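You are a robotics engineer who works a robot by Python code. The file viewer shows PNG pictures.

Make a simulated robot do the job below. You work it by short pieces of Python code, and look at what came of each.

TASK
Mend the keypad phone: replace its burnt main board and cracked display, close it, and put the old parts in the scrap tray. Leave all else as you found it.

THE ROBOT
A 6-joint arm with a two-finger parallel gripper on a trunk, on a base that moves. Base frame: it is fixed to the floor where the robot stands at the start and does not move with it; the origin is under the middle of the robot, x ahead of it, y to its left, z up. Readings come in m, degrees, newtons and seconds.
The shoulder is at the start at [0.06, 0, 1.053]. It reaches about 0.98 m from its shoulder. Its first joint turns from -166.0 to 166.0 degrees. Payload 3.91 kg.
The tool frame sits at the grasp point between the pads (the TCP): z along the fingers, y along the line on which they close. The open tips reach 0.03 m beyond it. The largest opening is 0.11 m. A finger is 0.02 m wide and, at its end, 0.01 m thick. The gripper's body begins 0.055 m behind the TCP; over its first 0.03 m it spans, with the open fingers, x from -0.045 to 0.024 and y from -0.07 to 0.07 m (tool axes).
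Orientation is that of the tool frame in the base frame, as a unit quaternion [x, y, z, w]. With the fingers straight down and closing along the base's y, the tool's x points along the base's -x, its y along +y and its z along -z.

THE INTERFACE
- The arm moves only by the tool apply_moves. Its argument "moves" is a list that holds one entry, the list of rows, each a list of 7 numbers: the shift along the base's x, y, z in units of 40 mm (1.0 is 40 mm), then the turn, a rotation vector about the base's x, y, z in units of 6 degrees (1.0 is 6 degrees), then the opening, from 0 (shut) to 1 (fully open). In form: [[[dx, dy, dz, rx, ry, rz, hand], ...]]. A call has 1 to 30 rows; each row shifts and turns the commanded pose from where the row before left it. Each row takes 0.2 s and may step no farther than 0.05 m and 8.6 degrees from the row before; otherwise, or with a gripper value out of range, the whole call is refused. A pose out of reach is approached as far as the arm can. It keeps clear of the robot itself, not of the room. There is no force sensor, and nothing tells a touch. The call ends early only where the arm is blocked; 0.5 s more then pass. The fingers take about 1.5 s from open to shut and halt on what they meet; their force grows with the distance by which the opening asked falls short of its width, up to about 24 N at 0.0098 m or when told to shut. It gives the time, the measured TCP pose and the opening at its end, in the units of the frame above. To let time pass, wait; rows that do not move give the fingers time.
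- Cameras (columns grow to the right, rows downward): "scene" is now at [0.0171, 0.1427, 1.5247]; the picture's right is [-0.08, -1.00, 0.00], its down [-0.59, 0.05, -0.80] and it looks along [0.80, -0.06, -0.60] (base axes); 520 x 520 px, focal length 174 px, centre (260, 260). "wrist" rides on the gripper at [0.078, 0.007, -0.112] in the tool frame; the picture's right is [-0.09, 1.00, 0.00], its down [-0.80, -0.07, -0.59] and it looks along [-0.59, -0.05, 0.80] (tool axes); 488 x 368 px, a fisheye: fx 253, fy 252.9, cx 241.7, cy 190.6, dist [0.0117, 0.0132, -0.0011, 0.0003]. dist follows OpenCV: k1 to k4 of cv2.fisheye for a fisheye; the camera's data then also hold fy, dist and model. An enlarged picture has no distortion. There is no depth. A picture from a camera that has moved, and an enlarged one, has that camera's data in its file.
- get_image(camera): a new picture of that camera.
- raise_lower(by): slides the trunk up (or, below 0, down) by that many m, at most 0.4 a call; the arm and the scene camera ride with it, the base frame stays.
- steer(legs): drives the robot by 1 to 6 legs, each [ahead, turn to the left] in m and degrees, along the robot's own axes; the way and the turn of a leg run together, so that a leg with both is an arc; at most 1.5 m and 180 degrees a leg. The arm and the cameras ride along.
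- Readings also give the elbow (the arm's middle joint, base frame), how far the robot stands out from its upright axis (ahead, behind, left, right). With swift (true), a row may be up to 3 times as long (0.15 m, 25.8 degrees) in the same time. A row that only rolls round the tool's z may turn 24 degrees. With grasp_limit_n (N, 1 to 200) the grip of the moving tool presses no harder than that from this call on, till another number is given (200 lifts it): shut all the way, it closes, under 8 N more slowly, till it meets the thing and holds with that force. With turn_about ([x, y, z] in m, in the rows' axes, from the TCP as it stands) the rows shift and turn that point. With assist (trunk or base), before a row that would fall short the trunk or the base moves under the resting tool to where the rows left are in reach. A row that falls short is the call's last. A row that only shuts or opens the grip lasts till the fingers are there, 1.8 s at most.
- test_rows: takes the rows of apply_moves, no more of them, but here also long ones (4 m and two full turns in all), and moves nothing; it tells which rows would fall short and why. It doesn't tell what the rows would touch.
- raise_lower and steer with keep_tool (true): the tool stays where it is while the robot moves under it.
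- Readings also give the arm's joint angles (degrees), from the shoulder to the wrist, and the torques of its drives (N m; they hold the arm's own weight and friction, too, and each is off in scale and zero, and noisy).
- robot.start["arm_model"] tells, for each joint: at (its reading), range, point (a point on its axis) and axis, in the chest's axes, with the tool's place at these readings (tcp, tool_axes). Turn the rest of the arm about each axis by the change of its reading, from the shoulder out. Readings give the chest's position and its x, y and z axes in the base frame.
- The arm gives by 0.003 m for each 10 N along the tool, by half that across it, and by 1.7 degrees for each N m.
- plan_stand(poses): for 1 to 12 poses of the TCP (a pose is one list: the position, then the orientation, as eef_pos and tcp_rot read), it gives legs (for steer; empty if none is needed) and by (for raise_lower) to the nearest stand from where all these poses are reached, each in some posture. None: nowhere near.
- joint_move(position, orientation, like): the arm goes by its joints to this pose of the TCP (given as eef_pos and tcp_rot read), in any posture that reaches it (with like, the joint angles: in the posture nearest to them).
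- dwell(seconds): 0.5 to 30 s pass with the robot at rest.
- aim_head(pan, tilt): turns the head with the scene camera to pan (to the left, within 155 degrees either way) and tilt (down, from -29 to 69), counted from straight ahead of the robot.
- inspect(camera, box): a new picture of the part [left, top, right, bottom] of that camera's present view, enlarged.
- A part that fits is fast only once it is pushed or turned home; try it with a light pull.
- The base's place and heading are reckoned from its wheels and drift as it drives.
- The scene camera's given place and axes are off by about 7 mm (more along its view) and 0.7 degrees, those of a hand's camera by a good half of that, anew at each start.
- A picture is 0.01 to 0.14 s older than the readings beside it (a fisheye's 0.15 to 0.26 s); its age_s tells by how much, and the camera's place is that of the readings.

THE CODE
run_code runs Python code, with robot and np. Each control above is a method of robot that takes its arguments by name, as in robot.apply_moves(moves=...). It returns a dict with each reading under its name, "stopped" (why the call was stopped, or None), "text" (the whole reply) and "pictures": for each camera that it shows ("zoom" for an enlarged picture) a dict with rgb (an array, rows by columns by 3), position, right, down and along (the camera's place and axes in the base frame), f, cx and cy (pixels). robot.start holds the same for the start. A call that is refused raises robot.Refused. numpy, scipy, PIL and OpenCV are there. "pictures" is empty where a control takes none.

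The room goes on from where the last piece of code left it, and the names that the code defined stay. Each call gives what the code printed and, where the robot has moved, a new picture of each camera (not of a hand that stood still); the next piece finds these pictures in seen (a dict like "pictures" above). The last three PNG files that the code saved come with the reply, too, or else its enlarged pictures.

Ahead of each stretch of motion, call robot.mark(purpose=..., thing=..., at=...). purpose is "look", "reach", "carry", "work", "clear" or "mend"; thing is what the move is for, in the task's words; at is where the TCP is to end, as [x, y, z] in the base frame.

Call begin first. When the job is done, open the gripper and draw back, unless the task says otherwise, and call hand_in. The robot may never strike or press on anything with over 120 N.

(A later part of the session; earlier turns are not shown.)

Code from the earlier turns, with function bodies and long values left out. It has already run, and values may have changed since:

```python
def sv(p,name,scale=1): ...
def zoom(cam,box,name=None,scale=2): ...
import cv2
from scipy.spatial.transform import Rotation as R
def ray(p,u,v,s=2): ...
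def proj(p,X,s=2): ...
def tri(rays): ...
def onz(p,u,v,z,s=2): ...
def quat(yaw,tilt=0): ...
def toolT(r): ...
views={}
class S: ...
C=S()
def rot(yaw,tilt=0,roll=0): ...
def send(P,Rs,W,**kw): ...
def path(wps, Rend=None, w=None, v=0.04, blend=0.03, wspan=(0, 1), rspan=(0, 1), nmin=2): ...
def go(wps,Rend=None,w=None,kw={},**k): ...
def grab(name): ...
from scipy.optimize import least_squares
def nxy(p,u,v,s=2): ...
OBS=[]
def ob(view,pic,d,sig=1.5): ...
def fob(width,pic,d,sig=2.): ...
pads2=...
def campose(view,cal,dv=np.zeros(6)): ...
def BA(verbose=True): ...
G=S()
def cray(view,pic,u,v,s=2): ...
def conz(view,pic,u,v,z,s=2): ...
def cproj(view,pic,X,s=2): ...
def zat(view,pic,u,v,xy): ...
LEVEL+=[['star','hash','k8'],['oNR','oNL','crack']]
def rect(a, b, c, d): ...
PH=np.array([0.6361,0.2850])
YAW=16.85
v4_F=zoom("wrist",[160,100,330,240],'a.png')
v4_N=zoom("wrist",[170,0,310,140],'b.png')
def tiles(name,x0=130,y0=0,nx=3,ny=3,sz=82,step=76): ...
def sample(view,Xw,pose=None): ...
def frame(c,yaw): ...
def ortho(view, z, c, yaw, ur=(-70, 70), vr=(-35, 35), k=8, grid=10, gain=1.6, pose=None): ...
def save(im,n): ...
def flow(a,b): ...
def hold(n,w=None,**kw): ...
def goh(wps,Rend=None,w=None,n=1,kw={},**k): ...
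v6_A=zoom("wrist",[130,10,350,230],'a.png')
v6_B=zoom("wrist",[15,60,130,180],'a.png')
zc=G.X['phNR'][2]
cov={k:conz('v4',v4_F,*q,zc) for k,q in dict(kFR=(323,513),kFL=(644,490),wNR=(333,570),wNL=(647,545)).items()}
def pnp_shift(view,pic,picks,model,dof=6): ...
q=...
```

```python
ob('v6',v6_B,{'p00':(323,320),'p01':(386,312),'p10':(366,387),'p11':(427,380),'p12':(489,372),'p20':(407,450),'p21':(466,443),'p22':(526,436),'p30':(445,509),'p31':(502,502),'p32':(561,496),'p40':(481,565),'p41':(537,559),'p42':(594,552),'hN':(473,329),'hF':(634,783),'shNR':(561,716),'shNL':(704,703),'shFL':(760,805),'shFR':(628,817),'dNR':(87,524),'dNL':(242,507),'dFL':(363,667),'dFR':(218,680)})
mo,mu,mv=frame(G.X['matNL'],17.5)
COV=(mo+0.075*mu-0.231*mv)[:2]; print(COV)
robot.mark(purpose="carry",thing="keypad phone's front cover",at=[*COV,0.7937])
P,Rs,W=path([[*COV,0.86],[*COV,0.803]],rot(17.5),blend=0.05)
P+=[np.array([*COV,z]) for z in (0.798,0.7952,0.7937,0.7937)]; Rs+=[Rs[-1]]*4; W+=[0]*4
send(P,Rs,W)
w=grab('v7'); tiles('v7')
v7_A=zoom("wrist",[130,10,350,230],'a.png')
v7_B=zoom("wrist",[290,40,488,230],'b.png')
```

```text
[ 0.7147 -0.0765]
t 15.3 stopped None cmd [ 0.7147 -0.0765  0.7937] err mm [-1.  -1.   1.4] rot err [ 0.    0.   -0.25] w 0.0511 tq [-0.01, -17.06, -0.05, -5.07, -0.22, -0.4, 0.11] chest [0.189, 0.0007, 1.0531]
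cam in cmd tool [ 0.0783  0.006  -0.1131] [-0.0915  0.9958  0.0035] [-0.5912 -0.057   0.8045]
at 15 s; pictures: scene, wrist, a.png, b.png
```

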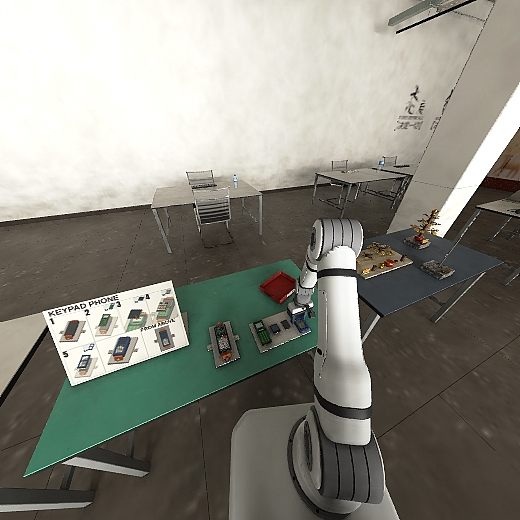

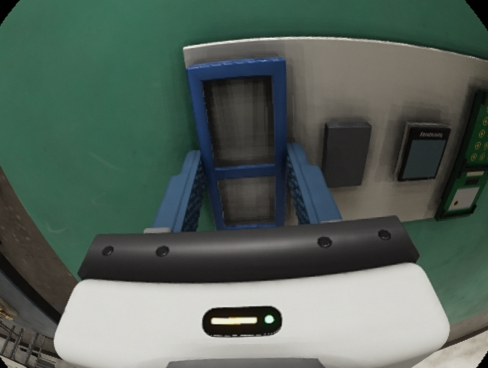

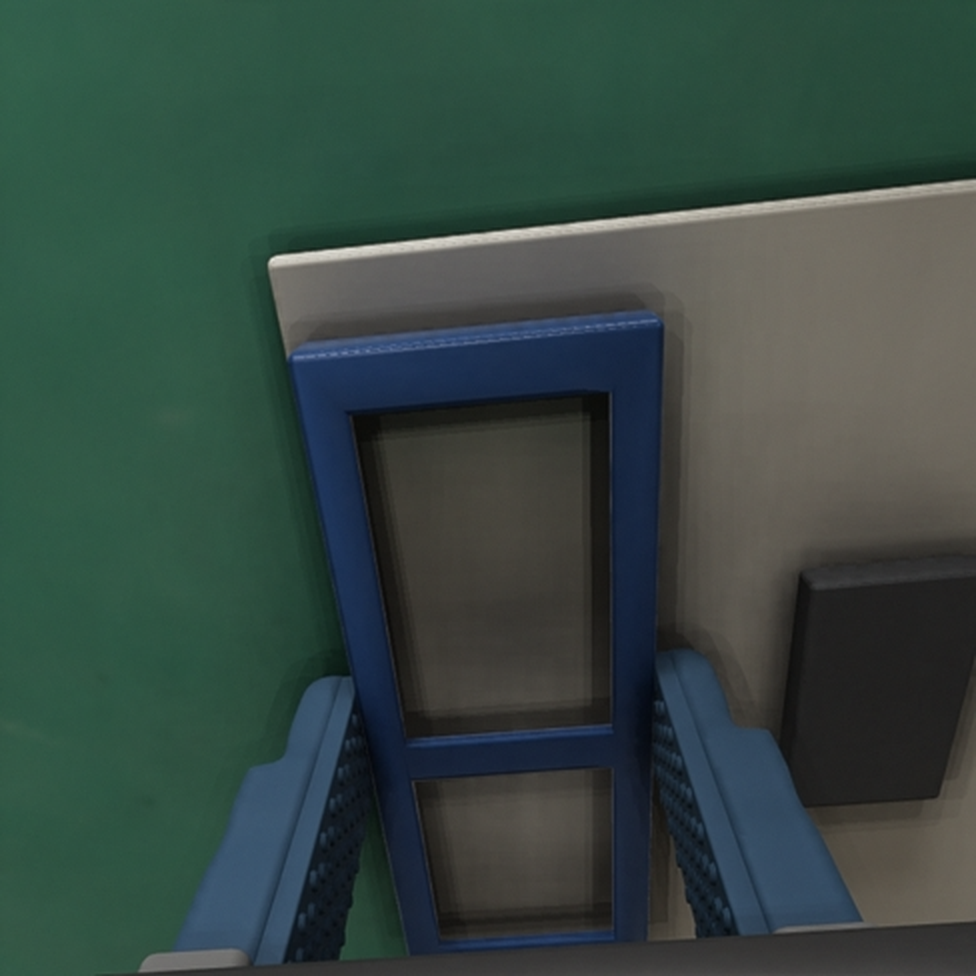

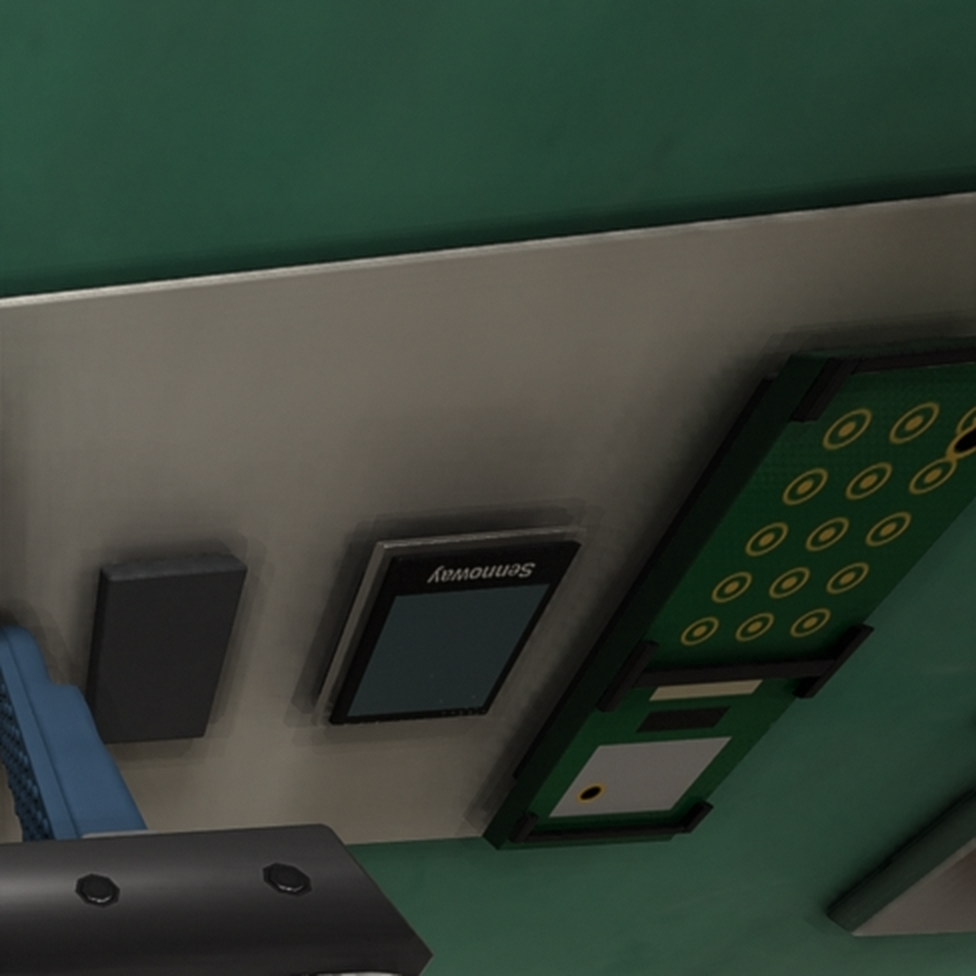

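```python
views['v7']['sig']=0.001; views['v7']['T'].append(v7_B)
ob('v7',v7_B,{'p00':(847,429),'p01':(914,423),'p10':(805,486),'p11':(869,481),'p12':(932,475),'p20':(767,539),'p21':(828,534),'p22':(888,529),'p30':(732,587),'p31':(790,582),'p32':(848,578),'p40':(700,631),'p41':(756,627),'p42':(811,622),'hF':(591,792),'shNR':(597,745),'shNL':(730,737),'shFL':(672,810),'shFR':(549,818),'dNR':(396,596),'dNL':(549,584),'dFL':(483,707),'dFR':(346,716)})
ob('v7',v7_B,dict(blkNR=(109,578),blkNL=(247,567),blkFL=(204,737)),3)
BA(False)
print('tcp z',C.p[2]+G.dv['v7'][2],'mat',G.X['matNL'],G.X['matFL'],'blk',G.X['blkNR'],'board',G.X['p00'],'disp',G.X['dNR'],'phone',G.X['phNR'],G.X['crack'],G.X['k8'])
s7=zoom("scene",[200,320,250,370],'a.png')
o6=ortho('v6',0.808,PH,YAW); save(o6,'b.png')
```

```text
cal mm [ 3.4833 -1.9754 -1.8101] deg [ 0.0345 -0.0677  0.0546] finger [9.692  0.7992] sd [0.4718 0.3813 0.6907] [0.1085 0.1101 0.071 ]
v0 [ 3.48  1.01 -0.13] [ 0.06 -0.02 -0.04]
v1 [ 0.4  -0.29  0.36] [-0.03  0.05  0.04]
v2 [-0.1   1.34 -0.37] [ 0.26  0.04 -0.1 ]
v3 [-0.21 -0.54  2.5 ] [-0.11 -0.06 -0.06]
v4 [-0.86 -0.06 -0.64] [ 0.02  0.04 -0.13]
v6 [-0.32  0.09 -0.48] [ 0.08 -0.08  0.09]
v7 [ 0.2  -0.3   0.06] [-0.03  0.05 -0.04]
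rms 0.35498018632312156 1.161004550490672 bad []
tcp z 0.7937591440437948 mat [0.5736 0.1211 0.7625] [0.716  0.1664 0.7626] blk [ 0.6778 -0.0341  0.7702] board [0.6201 0.082  0.7774] disp [0.6663 0.0245 0.7766] phone [0.5818 0.2416 0.8109] [0.6718 0.2905 0.8107] [0.5983 0.2733 0.8126]
at 15 s; pictures: a.png, b.png
```

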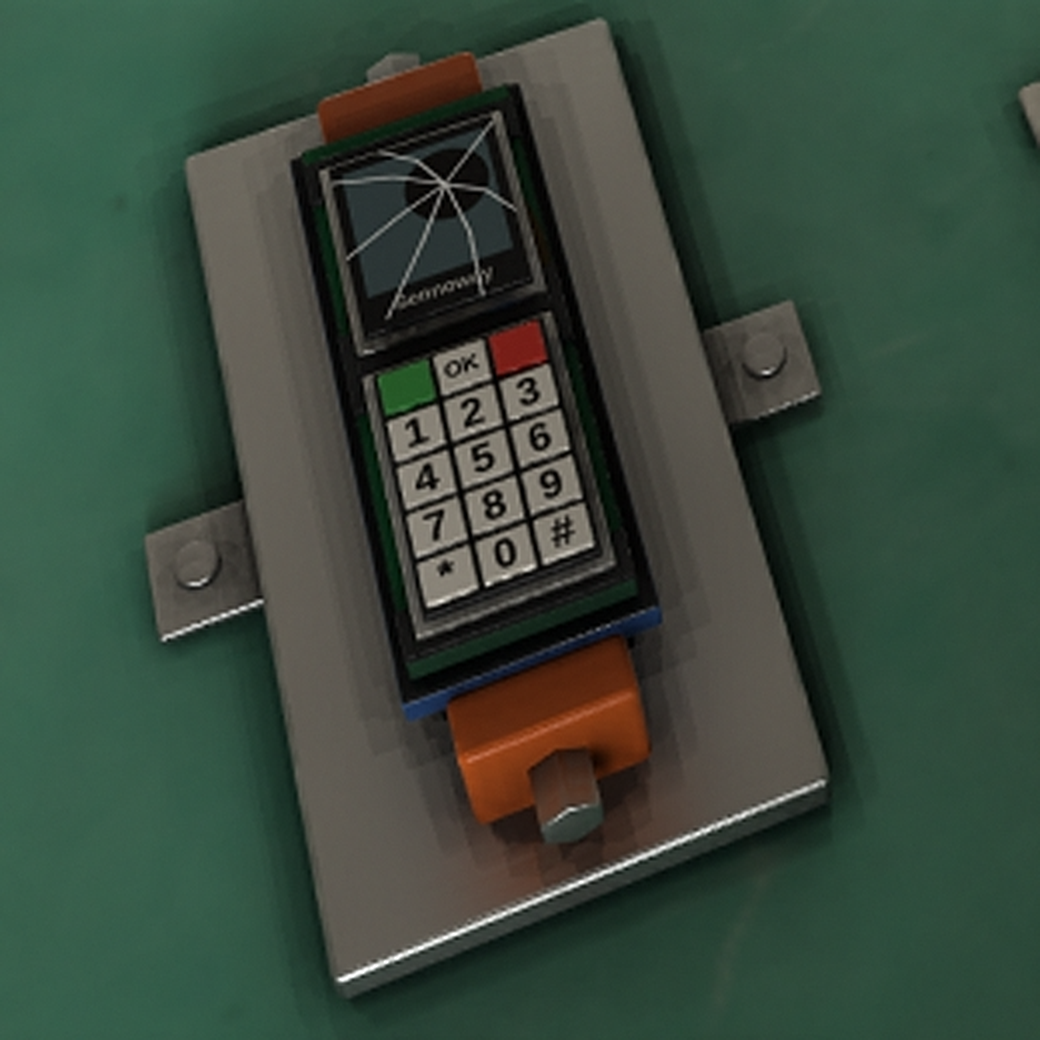

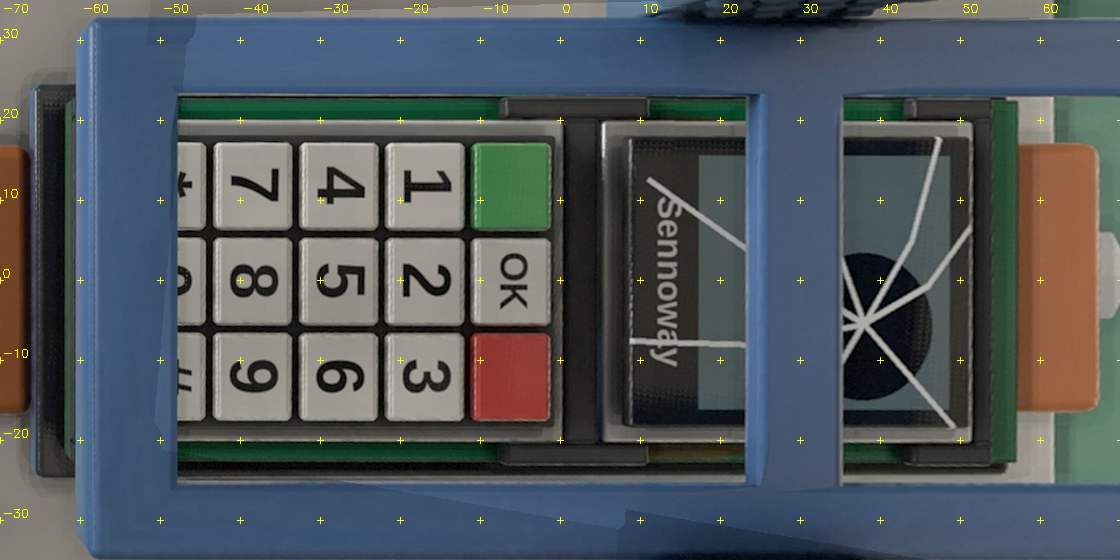

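```python
po,pu,pv=frame(PH,YAW)
def PHp(u,v,z): return po+u/1000*pu+v/1000*pv+np.array([0,0,z])
robot.mark(purpose="clear",thing="keypad phone's front cover",at=[*COV,0.82])
hold(1,0.062)
w=grab('v7b'); tiles('v7b',x0=168,nx=2)
KP=PHp(-29,0,0.852)
robot.mark(purpose="reach",thing="keypad",at=list(PHp(-29,0,0.8355)))
goh([[*COV,0.875],PHp(-29,0,0.89),KP],rot(YAW),0.050,n=2,blend=0.045,wspan=(0.25,0.7))
w=grab('v8'); tiles('v8')
v8_A=zoom("wrist",[160,60,330,230],'a.png')
v8_B=zoom("wrist",[15,90,130,210],'b.png')
```

```text
t 16.1 stopped None cmd [ 0.7147 -0.0765  0.7937] err mm [ 0.4 -0.7 -1.3] rot err [ 0.    0.   -0.25] w 0.0623 tq [0.62, -18.89, -0.05, -5.06, -0.21, -0.29, 0.09] chest [0.1891, 0.0007, 1.053]
cam in cmd tool [ 0.0784  0.0058 -0.1118] [-0.0906  0.996   0.0002] [-0.59   -0.0538  0.8056]
t 19.8 stopped None cmd [0.6083 0.2766 0.852 ] err mm [-0.3 -1.1  1.7] rot err [ 0.03 -0.23 -0.17] w 0.0501 tq [0.85, -17.48, -0.24, -5.69, -0.25, -0.19, 0.25] chest [0.1891, 0.0008, 1.053]
cam in cmd tool [ 0.0795  0.006  -0.1126] [-0.0908  0.9958 -0.0008] [-0.5956 -0.0537  0.8014]
at 20 s; pictures: scene, wrist, a.png, b.png
```

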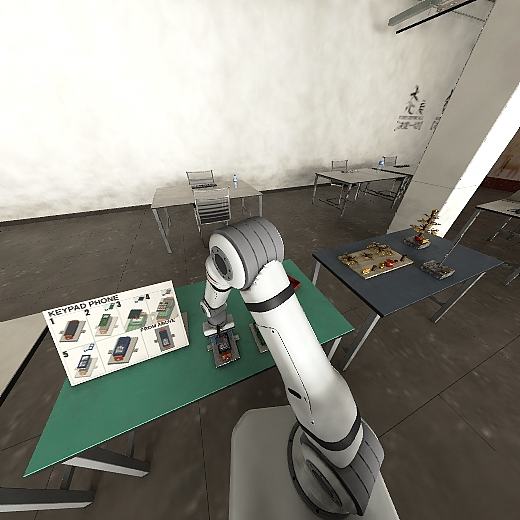

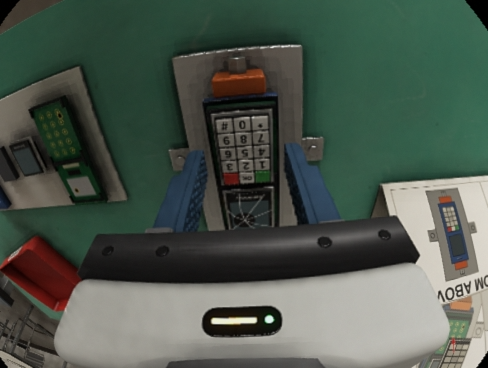

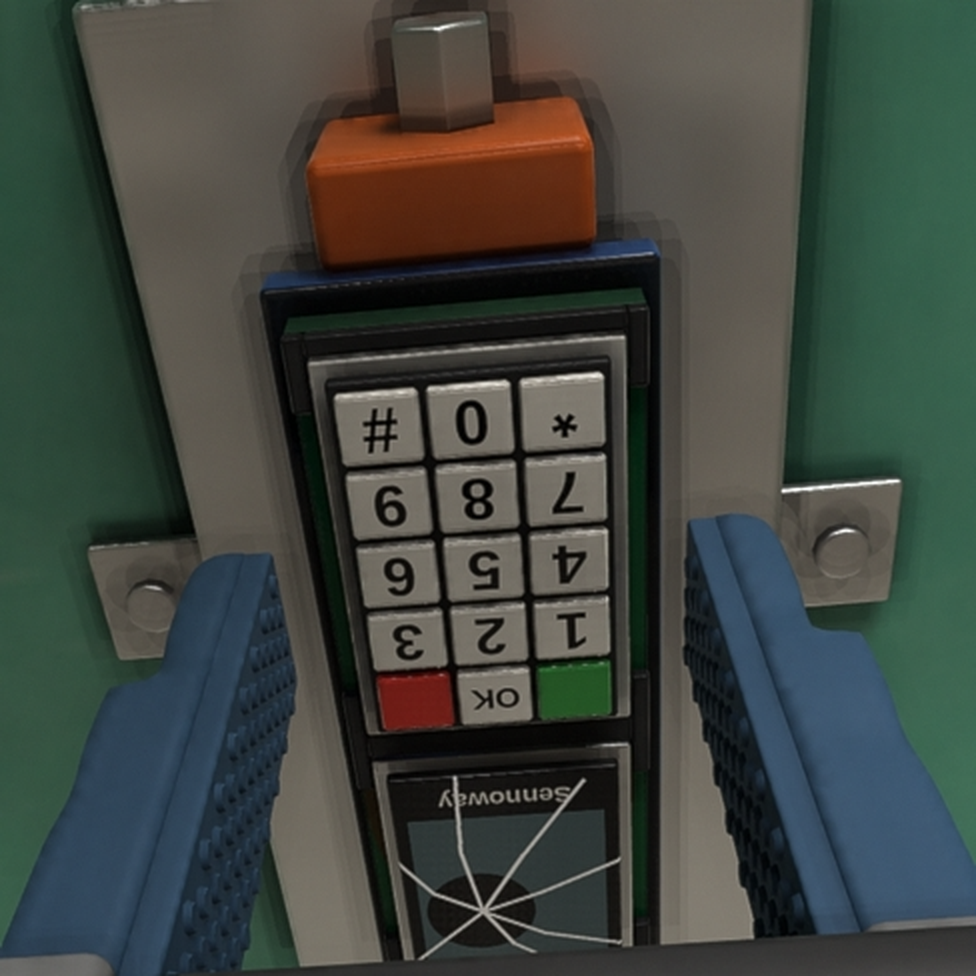

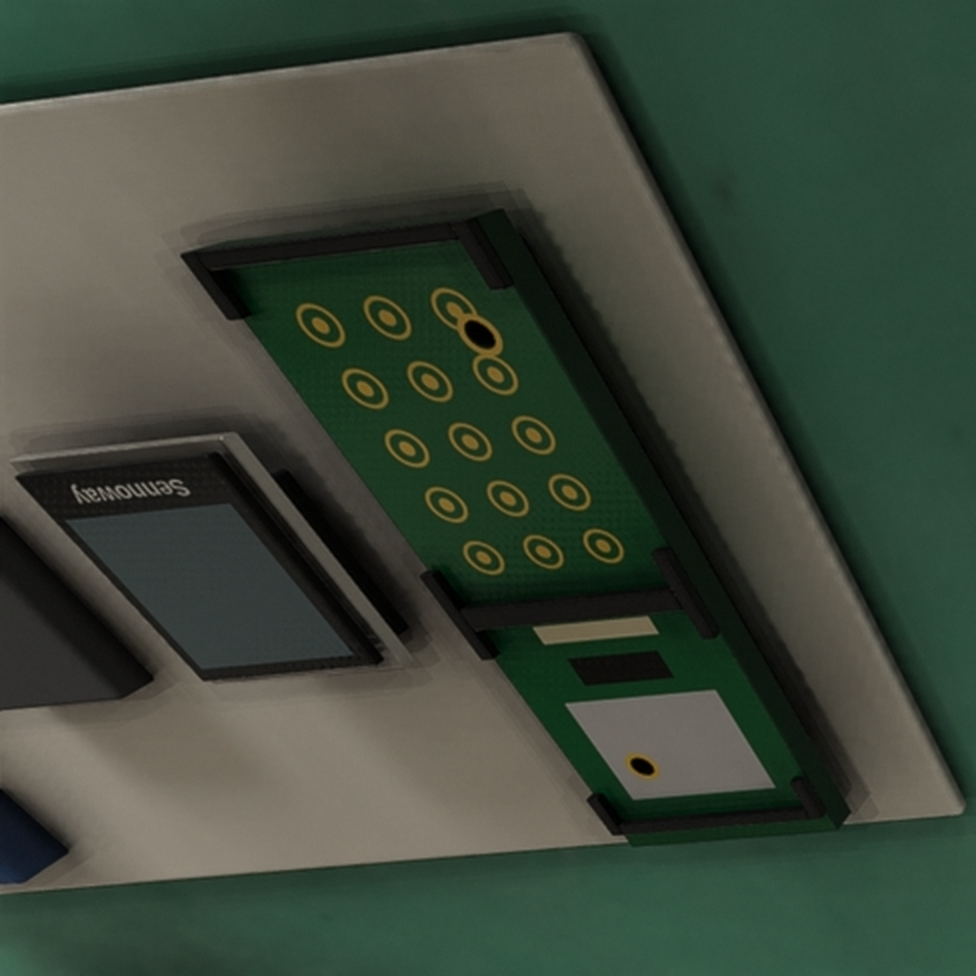

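```python
REF={}
def cn(view,X):
    c,Rc=campose(view,G.cal,G.dv.get(view,np.zeros(6))); q=(X-c)@Rc; return q[:2]/q[2]
def patch(view,X,h,k=12):
    return cv2.cvtColor(ortho(view,X[2],X,0,ur=(-h,h),vr=(-h,h),k=k,grid=0,gain=1.3),cv2.COLOR_RGB2GRAY).astype('f4')
def match(refv,Xr,view,Xg,h=3.5,sr=4,k=12):
    T=cv2.GaussianBlur(patch(refv,Xr,h,k),(0,0),1.2); I=cv2.GaussianBlur(patch(view,Xg,h+sr,k),(0,0),1.2)
    m=cv2.matchTemplate(I,T,cv2.TM_CCOEFF_NORMED); j,i=np.unravel_index(m.argmax(),m.shape)
    if not(0<i<m.shape[1]-1 and 0<j<m.shape[0]-1): return None,0
    di=0.5*(m[j,i-1]-m[j,i+1])/(m[j,i-1]-2*m[j,i]+m[j,i+1]); dj=0.5*(m[j-1,i]-m[j+1,i])/(m[j-1,i]-2*m[j,i]+m[j+1,i])
    return Xg+np.array([(i+di)/k-sr,-((j+dj)/k-sr),0])/1000,m[j,i]
def refpt(n):
    v=REF[n]; o=[o for o in OBS if o[0]==v and o[1]==n][0]
    c,Rc=campose(v,G.cal,G.dv.get(v,np.zeros(6))); d=Rc@np.r_[o[2],1]; return c+d*(G.X[n][2]-c[2])/d[2]
def newpt(n,view,X,wt=2000):
    OBS[:]=[o for o in OBS if o[1]!=n]; REF[n]=view; G.X[n]=np.array(X,float); OBS.append((view,n,cn(view,G.X[n]),wt))
def track(view,names,thr=0.9,wt=2000,h=3.5,sr=4):
    ok=[]
    for n in names:
        if REF[n]==view: continue
        Xr=refpt(n); X,s=match(REF[n],Xr,view,Xr,h,sr)
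        if s>thr:
            OBS[:]=[o for o in OBS if not(o[0]==view and o[1]==n)]; OBS.append((view,n,cn(view,X),wt)); ok.append(n)
    print(view,'tracked',len(ok),'of',len(names)); return ok
KEYS=[]
for i,u in enumerate((-49,-38.5,-27.7,-17,-6)):
    for j,v in enumerate((-12,0,12)):
        if i==4 and j!=1: continue
        n=f'key{i}{j}'; newpt(n,'v4',PHp(u,v,G.X['k8'][2])); KEYS.append(n)
OLD=[]
for n,(u,v) in dict(o1=(37.5,-5),o2=(13,8),o3=(13,-7),o4=(17,15),o5=(17,-15.5),o6=(45,15),o7=(44,1)).items():
    newpt(n,'v4',PHp(u,v,G.X['crack'][2])); OLD.append(n)
LEVEL+=[KEYS+['k8'],OLD+['crack']]
PADS=[k for k in pads2 if k[0] in 'phs']
NEWD=['dNR','dNL','dFL','dFR']
for n in PADS+NEWD: REF[n]='v2'
views['v8']['sig']=0.001; views['v8']['T'].append(v8_B); views['v6']['T'].append(v6_B)
for v in ('v2','v3','v6','v8'): track(v,KEYS+OLD)
for v in ('v1','v3','v6','v7','v8'): track(v,PADS+NEWD,h=3)
fob(0.0501,v8_A,dict(LN=(272,553),RN=(689,520)),2)
BA(False)
print('keys',G.X['key21'],'disp',G.X['o1'],'board',G.X['p00'],'newdisp',G.X['dNR'],'phone',G.X['phNR'])
```

```text
v2 tracked 20 of 20
v3 tracked 20 of 20
v6 tracked 14 of 20
v8 tracked 17 of 20
v1 tracked 20 of 24
v3 tracked 23 of 24
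v6 tracked 23 of 24
v7 tracked 19 of 24
v8 tracked 22 of 24
cal mm [ 3.5867 -1.833  -2.011 ] deg [ 0.0746 -0.063   0.0774] finger [9.7003 0.8705] sd [0.4169 0.3458 0.6228] [0.0988 0.094  0.0666]
v0 [ 3.57  0.96 -0.21] [ 0.08 -0.01 -0.01]
v1 [ 0.57 -0.21  0.07] [-0.01  0.01  0.1 ]
v2 [ 0.04  1.29 -0.64] [ 0.32  0.05 -0.08]
v3 [-0.02 -0.25  2.16] [-0.14  0.01 -0.07]
v4 [-0.73  0.16 -0.92] [-0.03  0.04 -0.3 ]
v6 [-0.08  0.23 -1.09] [ 0.05 -0.04  0.07]
v7 [ 0.29 -0.47  0.22] [-0.09  0.04 -0.02]
v8 [-0.79 -0.38  1.24] [ 0.06 -0.09 -0.07]
rms 0.35658180484789853 1.113178881690673 bad []
keys [0.6098 0.2773 0.8119] disp [0.6734 0.2911 0.8108] board [0.6201 0.0819 0.7773] newdisp [0.6664 0.0245 0.7765] phone [0.5818 0.2418 0.8105]
at 20 s; pictures: none, as the robot has not moved
```

```python
zb=G.X['p00'][2]
dd=G.X['p41']-G.X['p01']; BY=np.degrees(np.arctan2(dd[1],dd[0])); print(BY)
bo,bu,bv=frame(G.X['p21'],BY)
save(np.vstack([ortho(v,zb,G.X['p21'],BY,ur=(-40,95),vr=(-35,35),k=8,grid=5 if 0 else 10) for v in ('v2','v8','v7')]),'a.png')
def plane(view,o,e1,e2,ur,vr,k=10,grid=5,gain=1.8):
    U=(ur[0]+(np.arange(int((ur[1]-ur[0])*k))+0.5)/k)/1000; V=(vr[1]-(np.arange(int((vr[1]-vr[0])*k))+0.5)/k)/1000
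    im=sample(view,o+U[None,:,None]*e1+V[:,None,None]*e2); im=np.clip(255*(im/255.)**(1/gain),0,255).astype(np.uint8).copy()
    for u in range(int(np.ceil(ur[0]/grid))*grid,int(ur[1])+1,grid):
        x=int(round((u-ur[0])*k)); cv2.putText(im,str(u),(x+2,12),0,0.4,(255,255,0),1)
        for v in range(int(np.ceil(vr[0]/grid))*grid,int(vr[1])+1,grid):
            y=int(round((vr[1]-v)*k)); cv2.drawMarker(im,(x,y),(255,255,0),cv2.MARKER_CROSS,7,1)
            if u==int(np.ceil(ur[0]/grid))*grid: cv2.putText(im,str(v),(2,y-3),0,0.4,(255,255,0),1)
    return im
ez=np.array([0,0,1.])
save(np.vstack([ortho('v8',0.8045,PH,YAW,ur=(-70,45),vr=(-30,30),k=10),ortho('v8',0.8085,PH,YAW,ur=(-70,45),vr=(-30,30),k=10)]),'b.png')
```

```text
17.77314616062775
at 20 s; pictures: a.png, b.png
```

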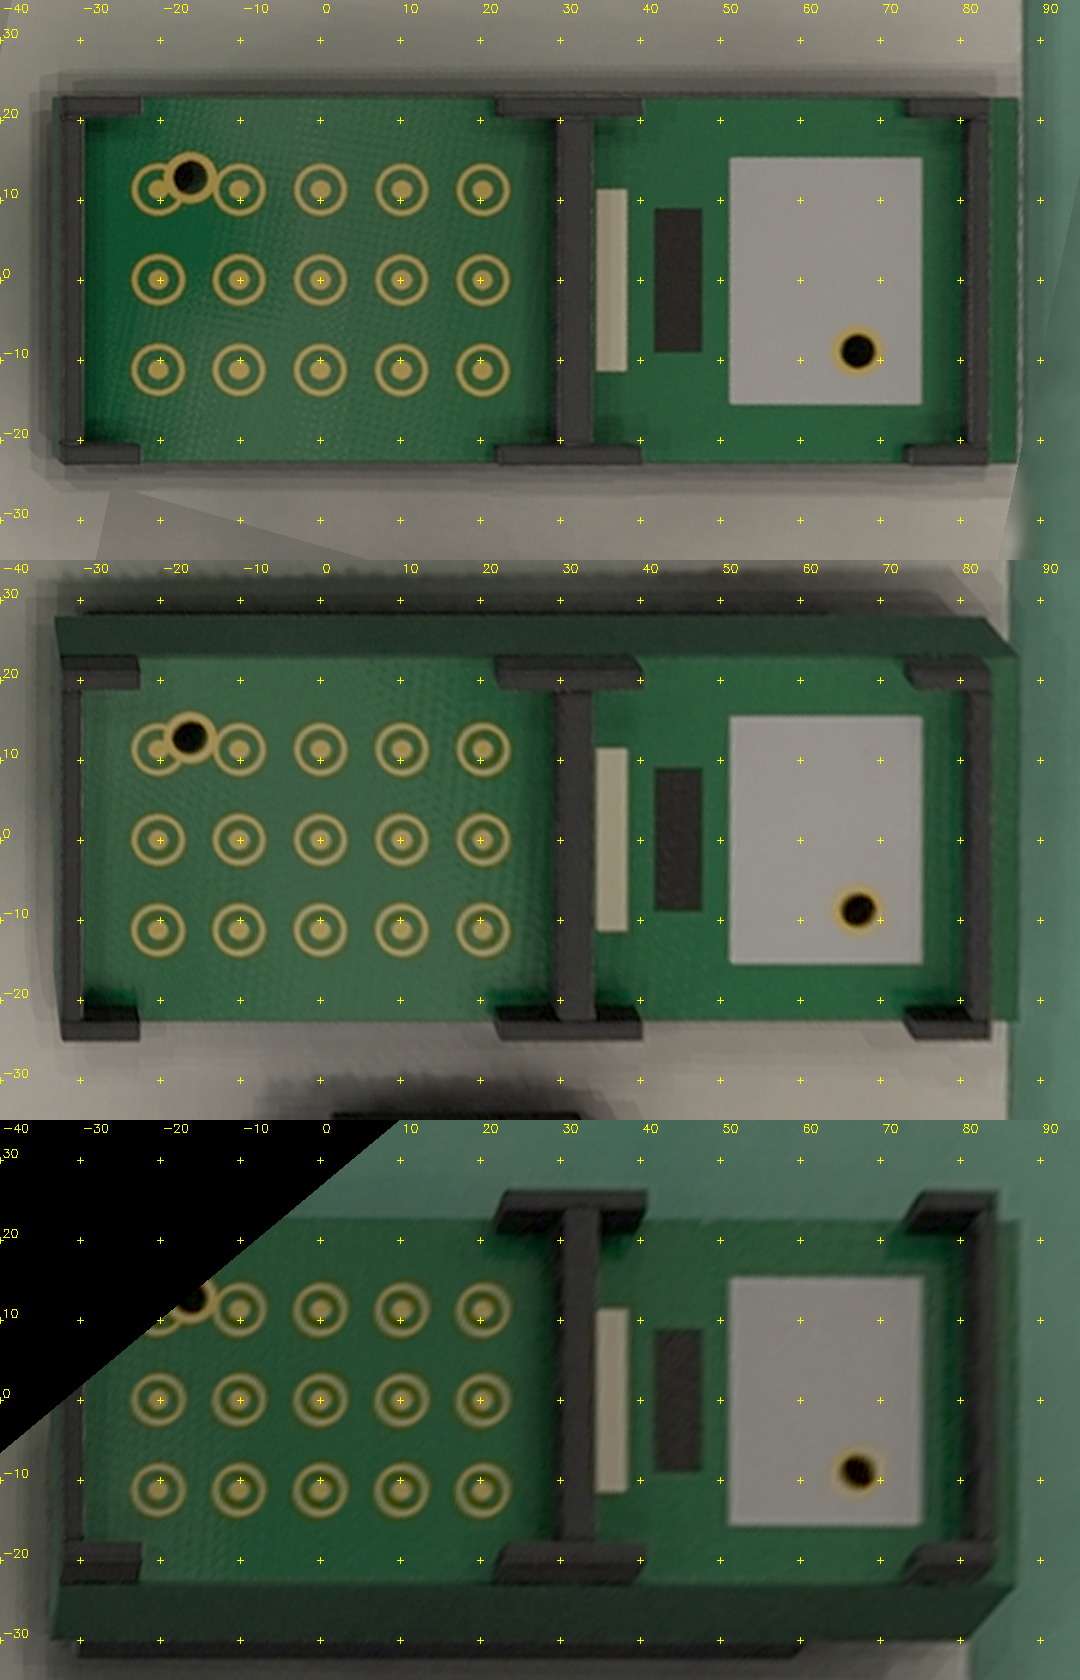

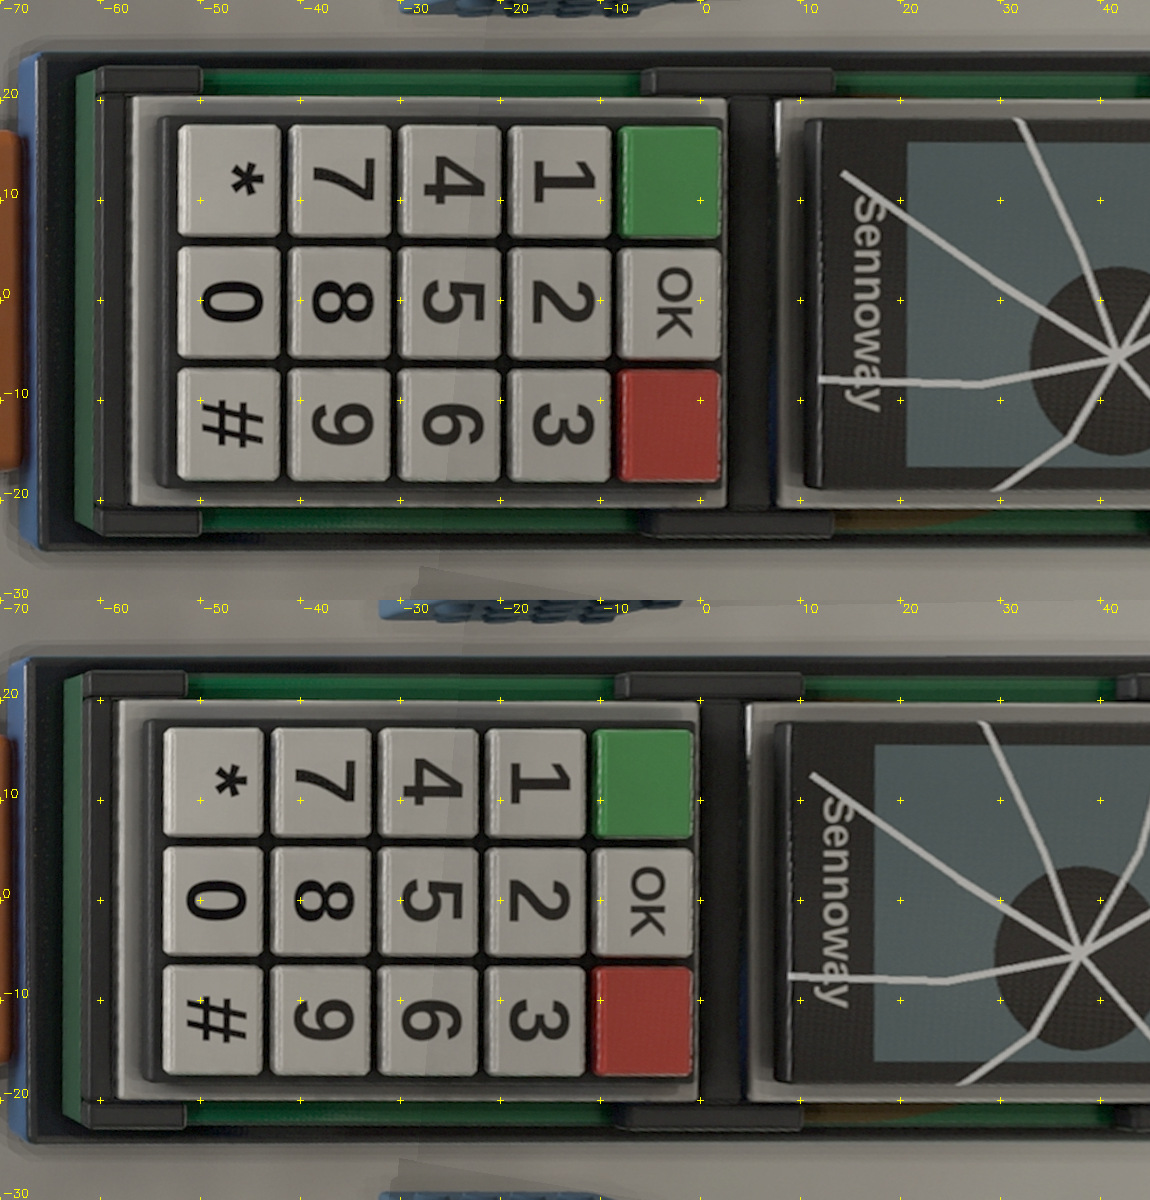

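```python
rd=rect('dNR','dNL','dFL','dFR'); print(rd)
DC=rd['c']
save(np.hstack([np.vstack([ortho(v,z,DC,rd['yaw'],ur=(-32,28),vr=(-27,27),k=10,grid=5) for v in ('v2','v8','v7')]) for z in (DC[2],DC[2]-0.002)]),'a.png')
for v in ('v2','v8','v7'):
    c,_=campose(v,G.cal,G.dv[v]); o,eu,ev=frame(DC,rd['yaw']); print(v,(c-DC)@eu,(c-DC)@ev,c[2]-DC[2])
```

```text
{'c': array([0.6763, 0.0439, 0.7766]), 'L': np.float64(0.0308), 'W': np.float64(0.0311), 'yaw': np.float64(17.79), 'yaw2': np.float64(17.65)}
v2 -0.09747607893292663 0.0799344158132978 0.2618134740236997
v8 -0.07617937334303138 0.2487086778874202 0.19053267889744652
v7 -0.08149950086081668 -0.12125285965124617 0.13144175684571824
at 20 s; pictures: a.png
```

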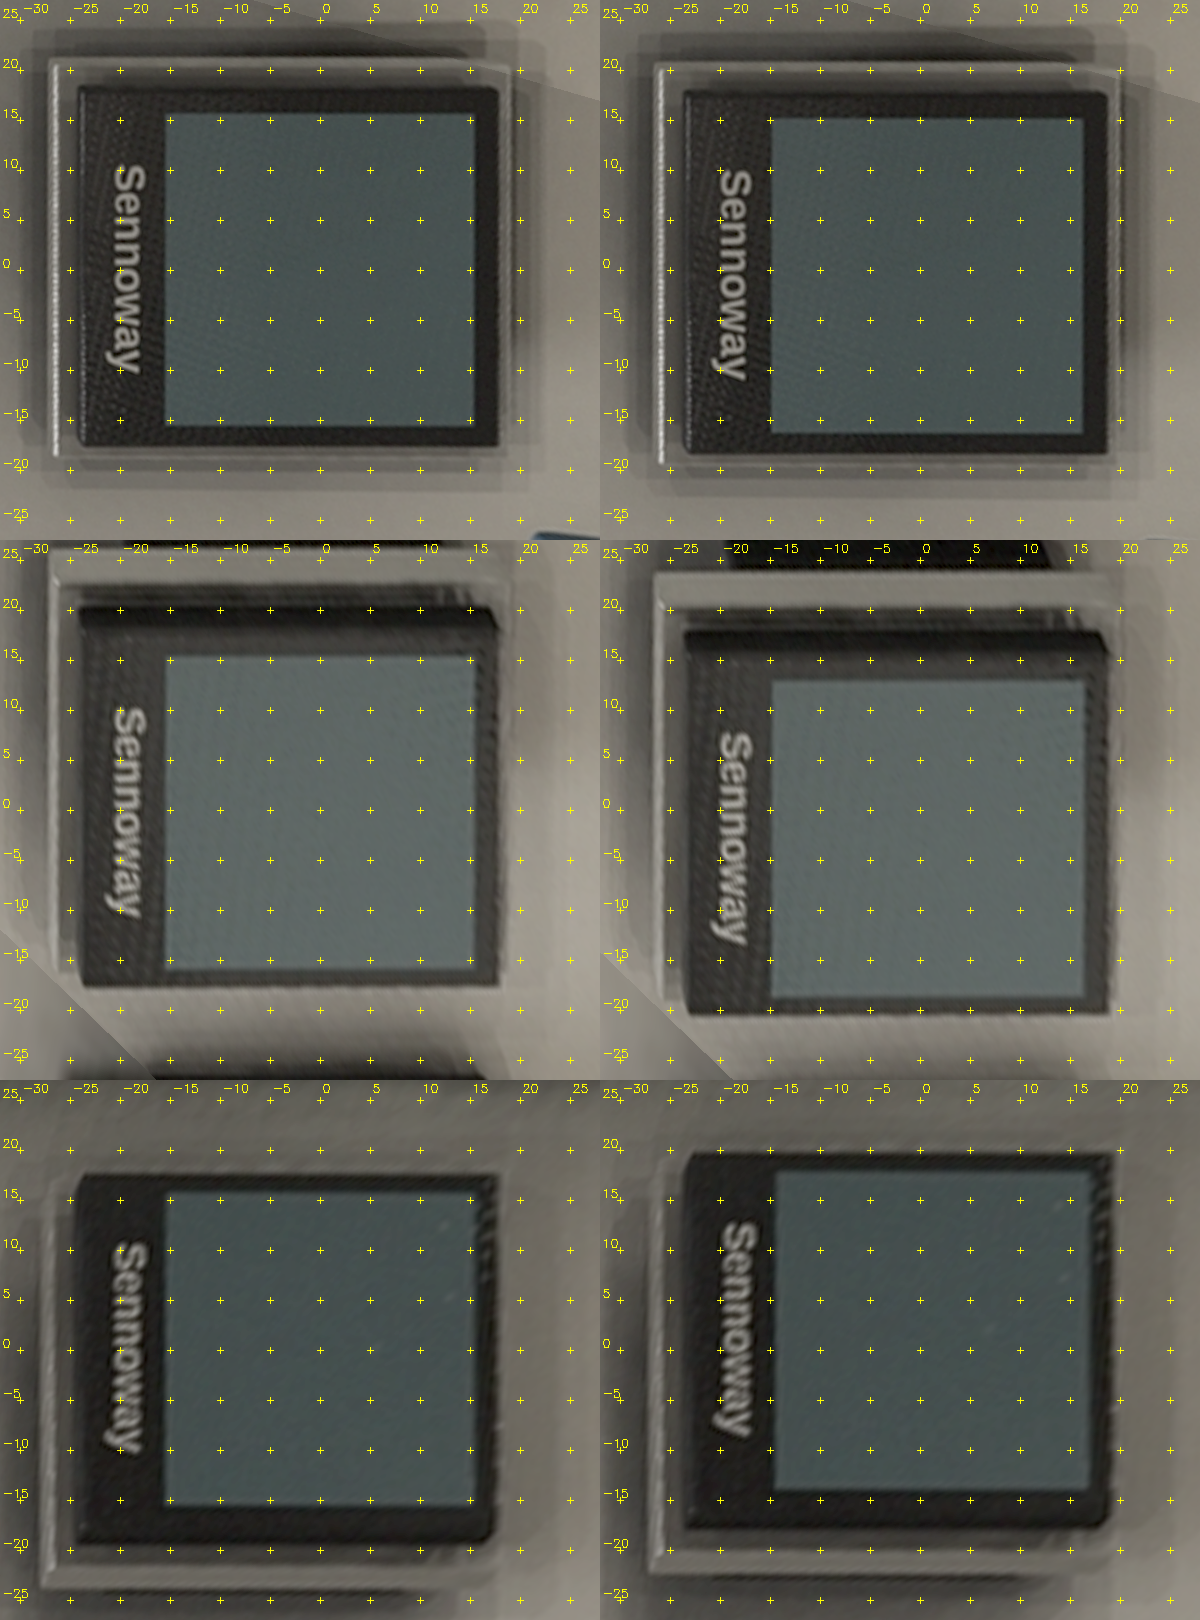

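```python
YAW=16.8; po,pu,pv=frame(PH,YAW)
def quick(view,extra=None):
    # pose of one view from its tracked points, all else held
    O=[o for o in OBS if o[0]==view]; X=np.array([G.X[o[1]] for o in O]); xy=np.array([o[2] for o in O]); wt=np.array([o[3] for o in O])
    def f(d):
        c,Rc=campose(view,G.cal,d); q=(X-c)@Rc
        return np.r_[((q[:,:2]/q[:,2:]-xy)*wt[:,None]).ravel(),d[:3]/0.003,d[3:]/0.004]
    s=least_squares(f,np.zeros(6),x_scale=1e-3,loss='soft_l1',f_scale=2); G.dv[view]=s.x
    p=views[view]['p']+s.x[:3]
    print(view,'dv mm',np.round(s.x[:3]*1000,2),'deg',np.round(np.degrees(s.x[3:]),2),'rms',round(np.sqrt((s.fun[:-6]**2).mean()),2),'n',len(O),'| tcp phone uv',np.round([(p-po)@pu*1000,(p-po)@pv*1000],2),'tip z',round(p[2]-0.03,5))
    return p
def side(name,box):
    views[name].setdefault('T',[]).append(zoom("wrist",box))
robot.mark(purpose="reach",thing="keypad",at=list(PHp(-29,0,0.8363)))
goh([PHp(-29,0,0.8363)],rot(YAW),0.044,v=0.005,n=2,wspan=(0,0.3))
w=grab('v9'); tiles('v9',x0=168,y0=30,nx=2); side('v9',[0,90,115,210]); views['v9']['sig']=0.001
track('v9',KEYS+OLD); track('v9',PADS,h=3); quick('v9')
v9_A=zoom("wrist",[180,80,310,210],'a.png')
```

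```text
t 21.3 stopped None cmd [0.6083 0.2766 0.8363] err mm [-0.9 -0.4  0.2] rot err [ 0.03 -0.23 -0.12] w 0.0441 tq [1.14, -17.43, -0.09, -6.34, -0.14, -0.26, 0.11] chest [0.1892, 0.0008, 1.053]
cam in cmd tool [ 0.0793  0.0071 -0.1111] [-0.0899  0.9959 -0.0013] [-0.595  -0.0526  0.802 ]
v9 tracked 15 of 20
v9 tracked 20 of 20
v9 dv mm [-0.06  0.03 -0.19] deg [ 0.06 -0.14 -0.07] rms 0.41 n 35 | tcp phone uv [-29.05   0.05] tip z 0.80611
at 21 s; pictures: scene, wrist, a.png
```

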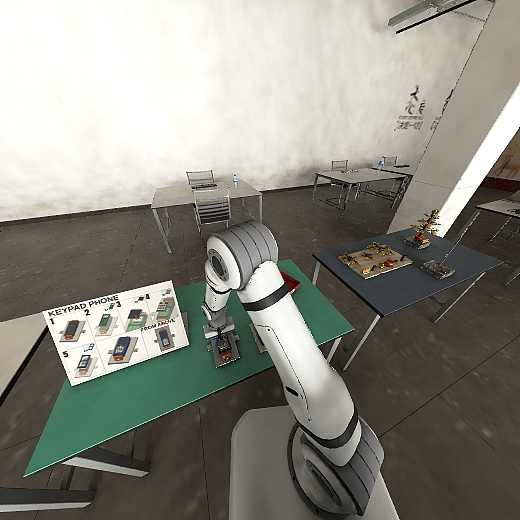

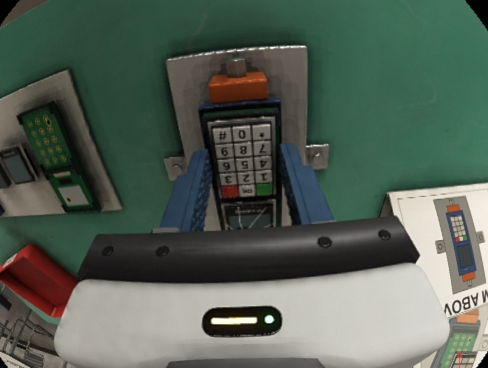

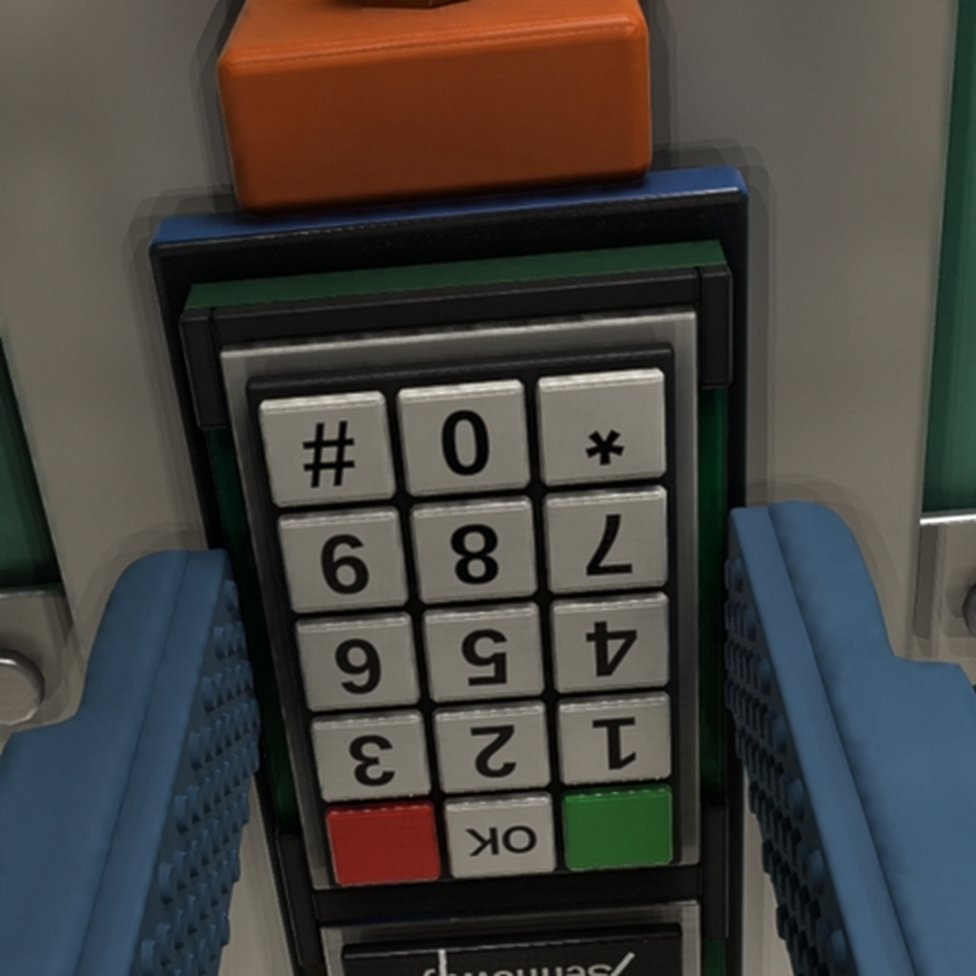

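```python
robot.mark(purpose="reach",thing="keypad",at=list(C.p))
hold(2,0.0,grasp_limit_n=15)
w=grab('v10'); tiles('v10',x0=168,y0=30,nx=2); side('v10',[0,90,115,210]); views['v10']['sig']=0.001
track('v10',KEYS+OLD); track('v10',PADS,h=3); quick('v10')
v10_A=zoom("wrist",[180,80,310,210],'a.png')
```

```text
t 22.3 stopped None cmd [0.6083 0.2766 0.8363] err mm [-0.7 -0.2  0. ] rot err [ 0.03 -0.23 -0.12] w 0.0393 tq [1.28, -17.63, -0.58, -6.07, -0.29, -0.35, 0.08] chest [0.1891, 0.0008, 1.053]
cam in cmd tool [ 0.079   0.007  -0.1109] [-0.0897  0.996  -0.0015] [-0.5949 -0.0524  0.8022]
v10 tracked 15 of 20
v10 tracked 20 of 20
v10 dv mm [ 0.11 -0.14 -0.51] deg [ 0.15 -0.15  0.  ] rms 0.59 n 35 | tcp phone uv [-28.94  -0.16] tip z 0.80579
at 22 s; pictures: scene, wrist, a.png
```

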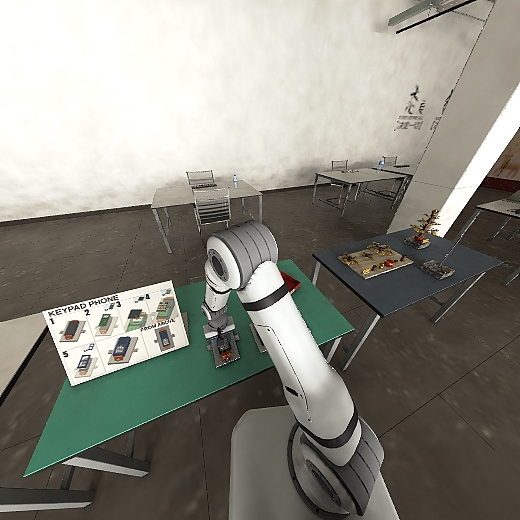

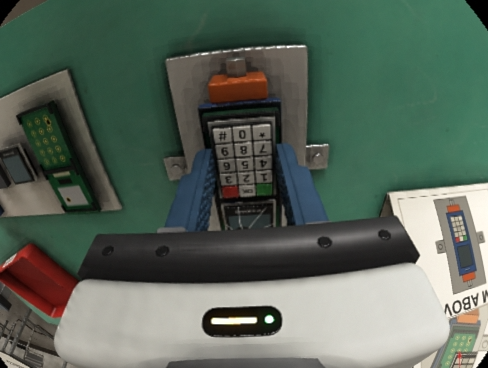

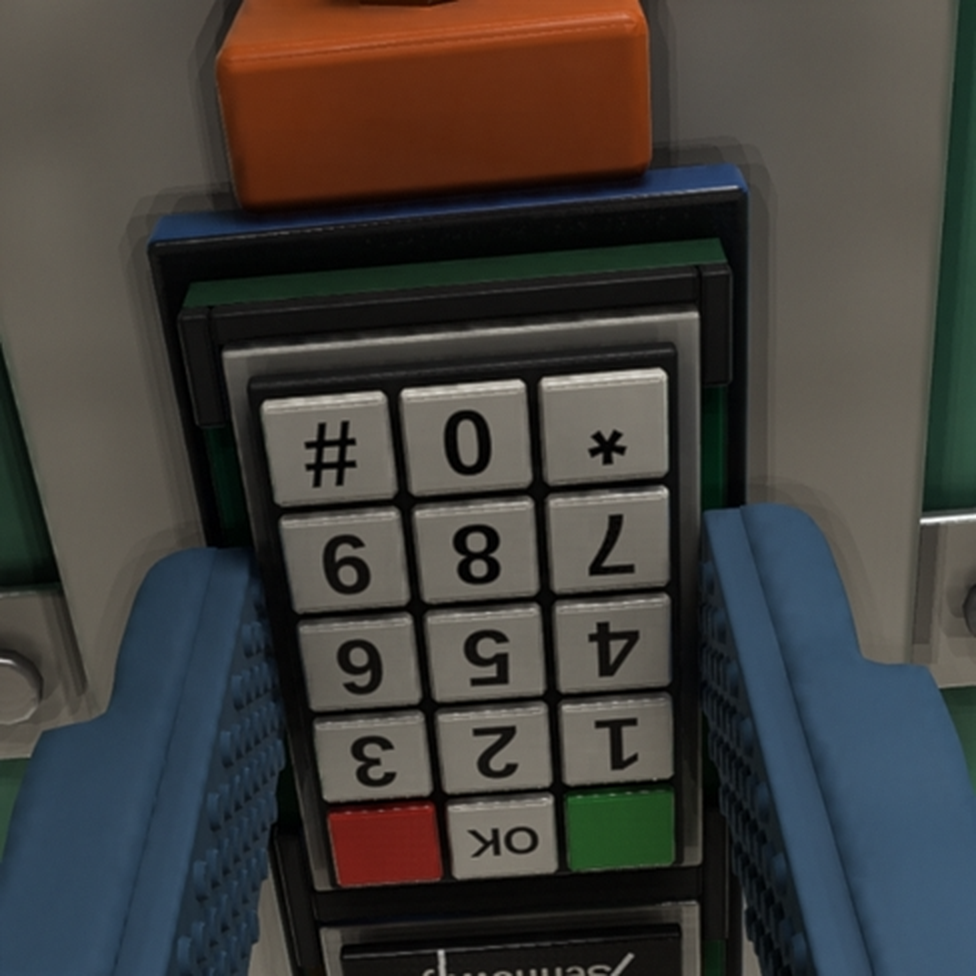

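```python
OBS[:]=[o for o in OBS if not(o[0]=='v10' and o[1] in KEYS)]
robot.mark(purpose="work",thing="keypad",at=list(PHp(-29,0,0.865)))
goh([PHp(-29,0,0.865)],v=0.008,n=1)
w=grab('v11'); tiles('v11',x0=168,y0=30,nx=2); side('v11',[15,80,130,200]); views['v11']['sig']=0.001
track('v11',OLD); track('v11',PADS,h=3); quick('v11')
v11_A=zoom("wrist",[170,70,320,220],'a.png')
print(rect('blkNR','blkNL','blkFL','blkFR'), mo+0.075*mu-0.165*mv)
```

```text
t 23.6 stopped None cmd [0.6083 0.2766 0.865 ] err mm [-0.2 -0.8 -0.5] rot err [ 0.03 -0.23 -0.12] w 0.0393 tq [0.42, -16.42, -0.3, -5.76, -0.37, -0.23, 0.14] chest [0.189, 0.0007, 1.053]
cam in cmd tool [ 0.0794  0.0069 -0.112 ] [-0.0899  0.9959 -0.0008] [-0.5946 -0.0531  0.8022]
v11 tracked 2 of 7
v11 tracked 20 of 20
v11 dv mm [ 0.69  0.06 -2.34] deg [ 0.05 -0.15 -0.07] rms 0.36 n 22 | tcp phone uv [-28.33  -0.14] tip z 0.83266
{'c': array([ 0.695 , -0.0131,  0.7701]), 'L': np.float64(0.0451), 'W': np.float64(0.0296), 'yaw': np.float64(17.61), 'yaw2': np.float64(17.41)} [ 0.6949 -0.0136  0.    ]
at 24 s; pictures: scene, wrist, a.png
```

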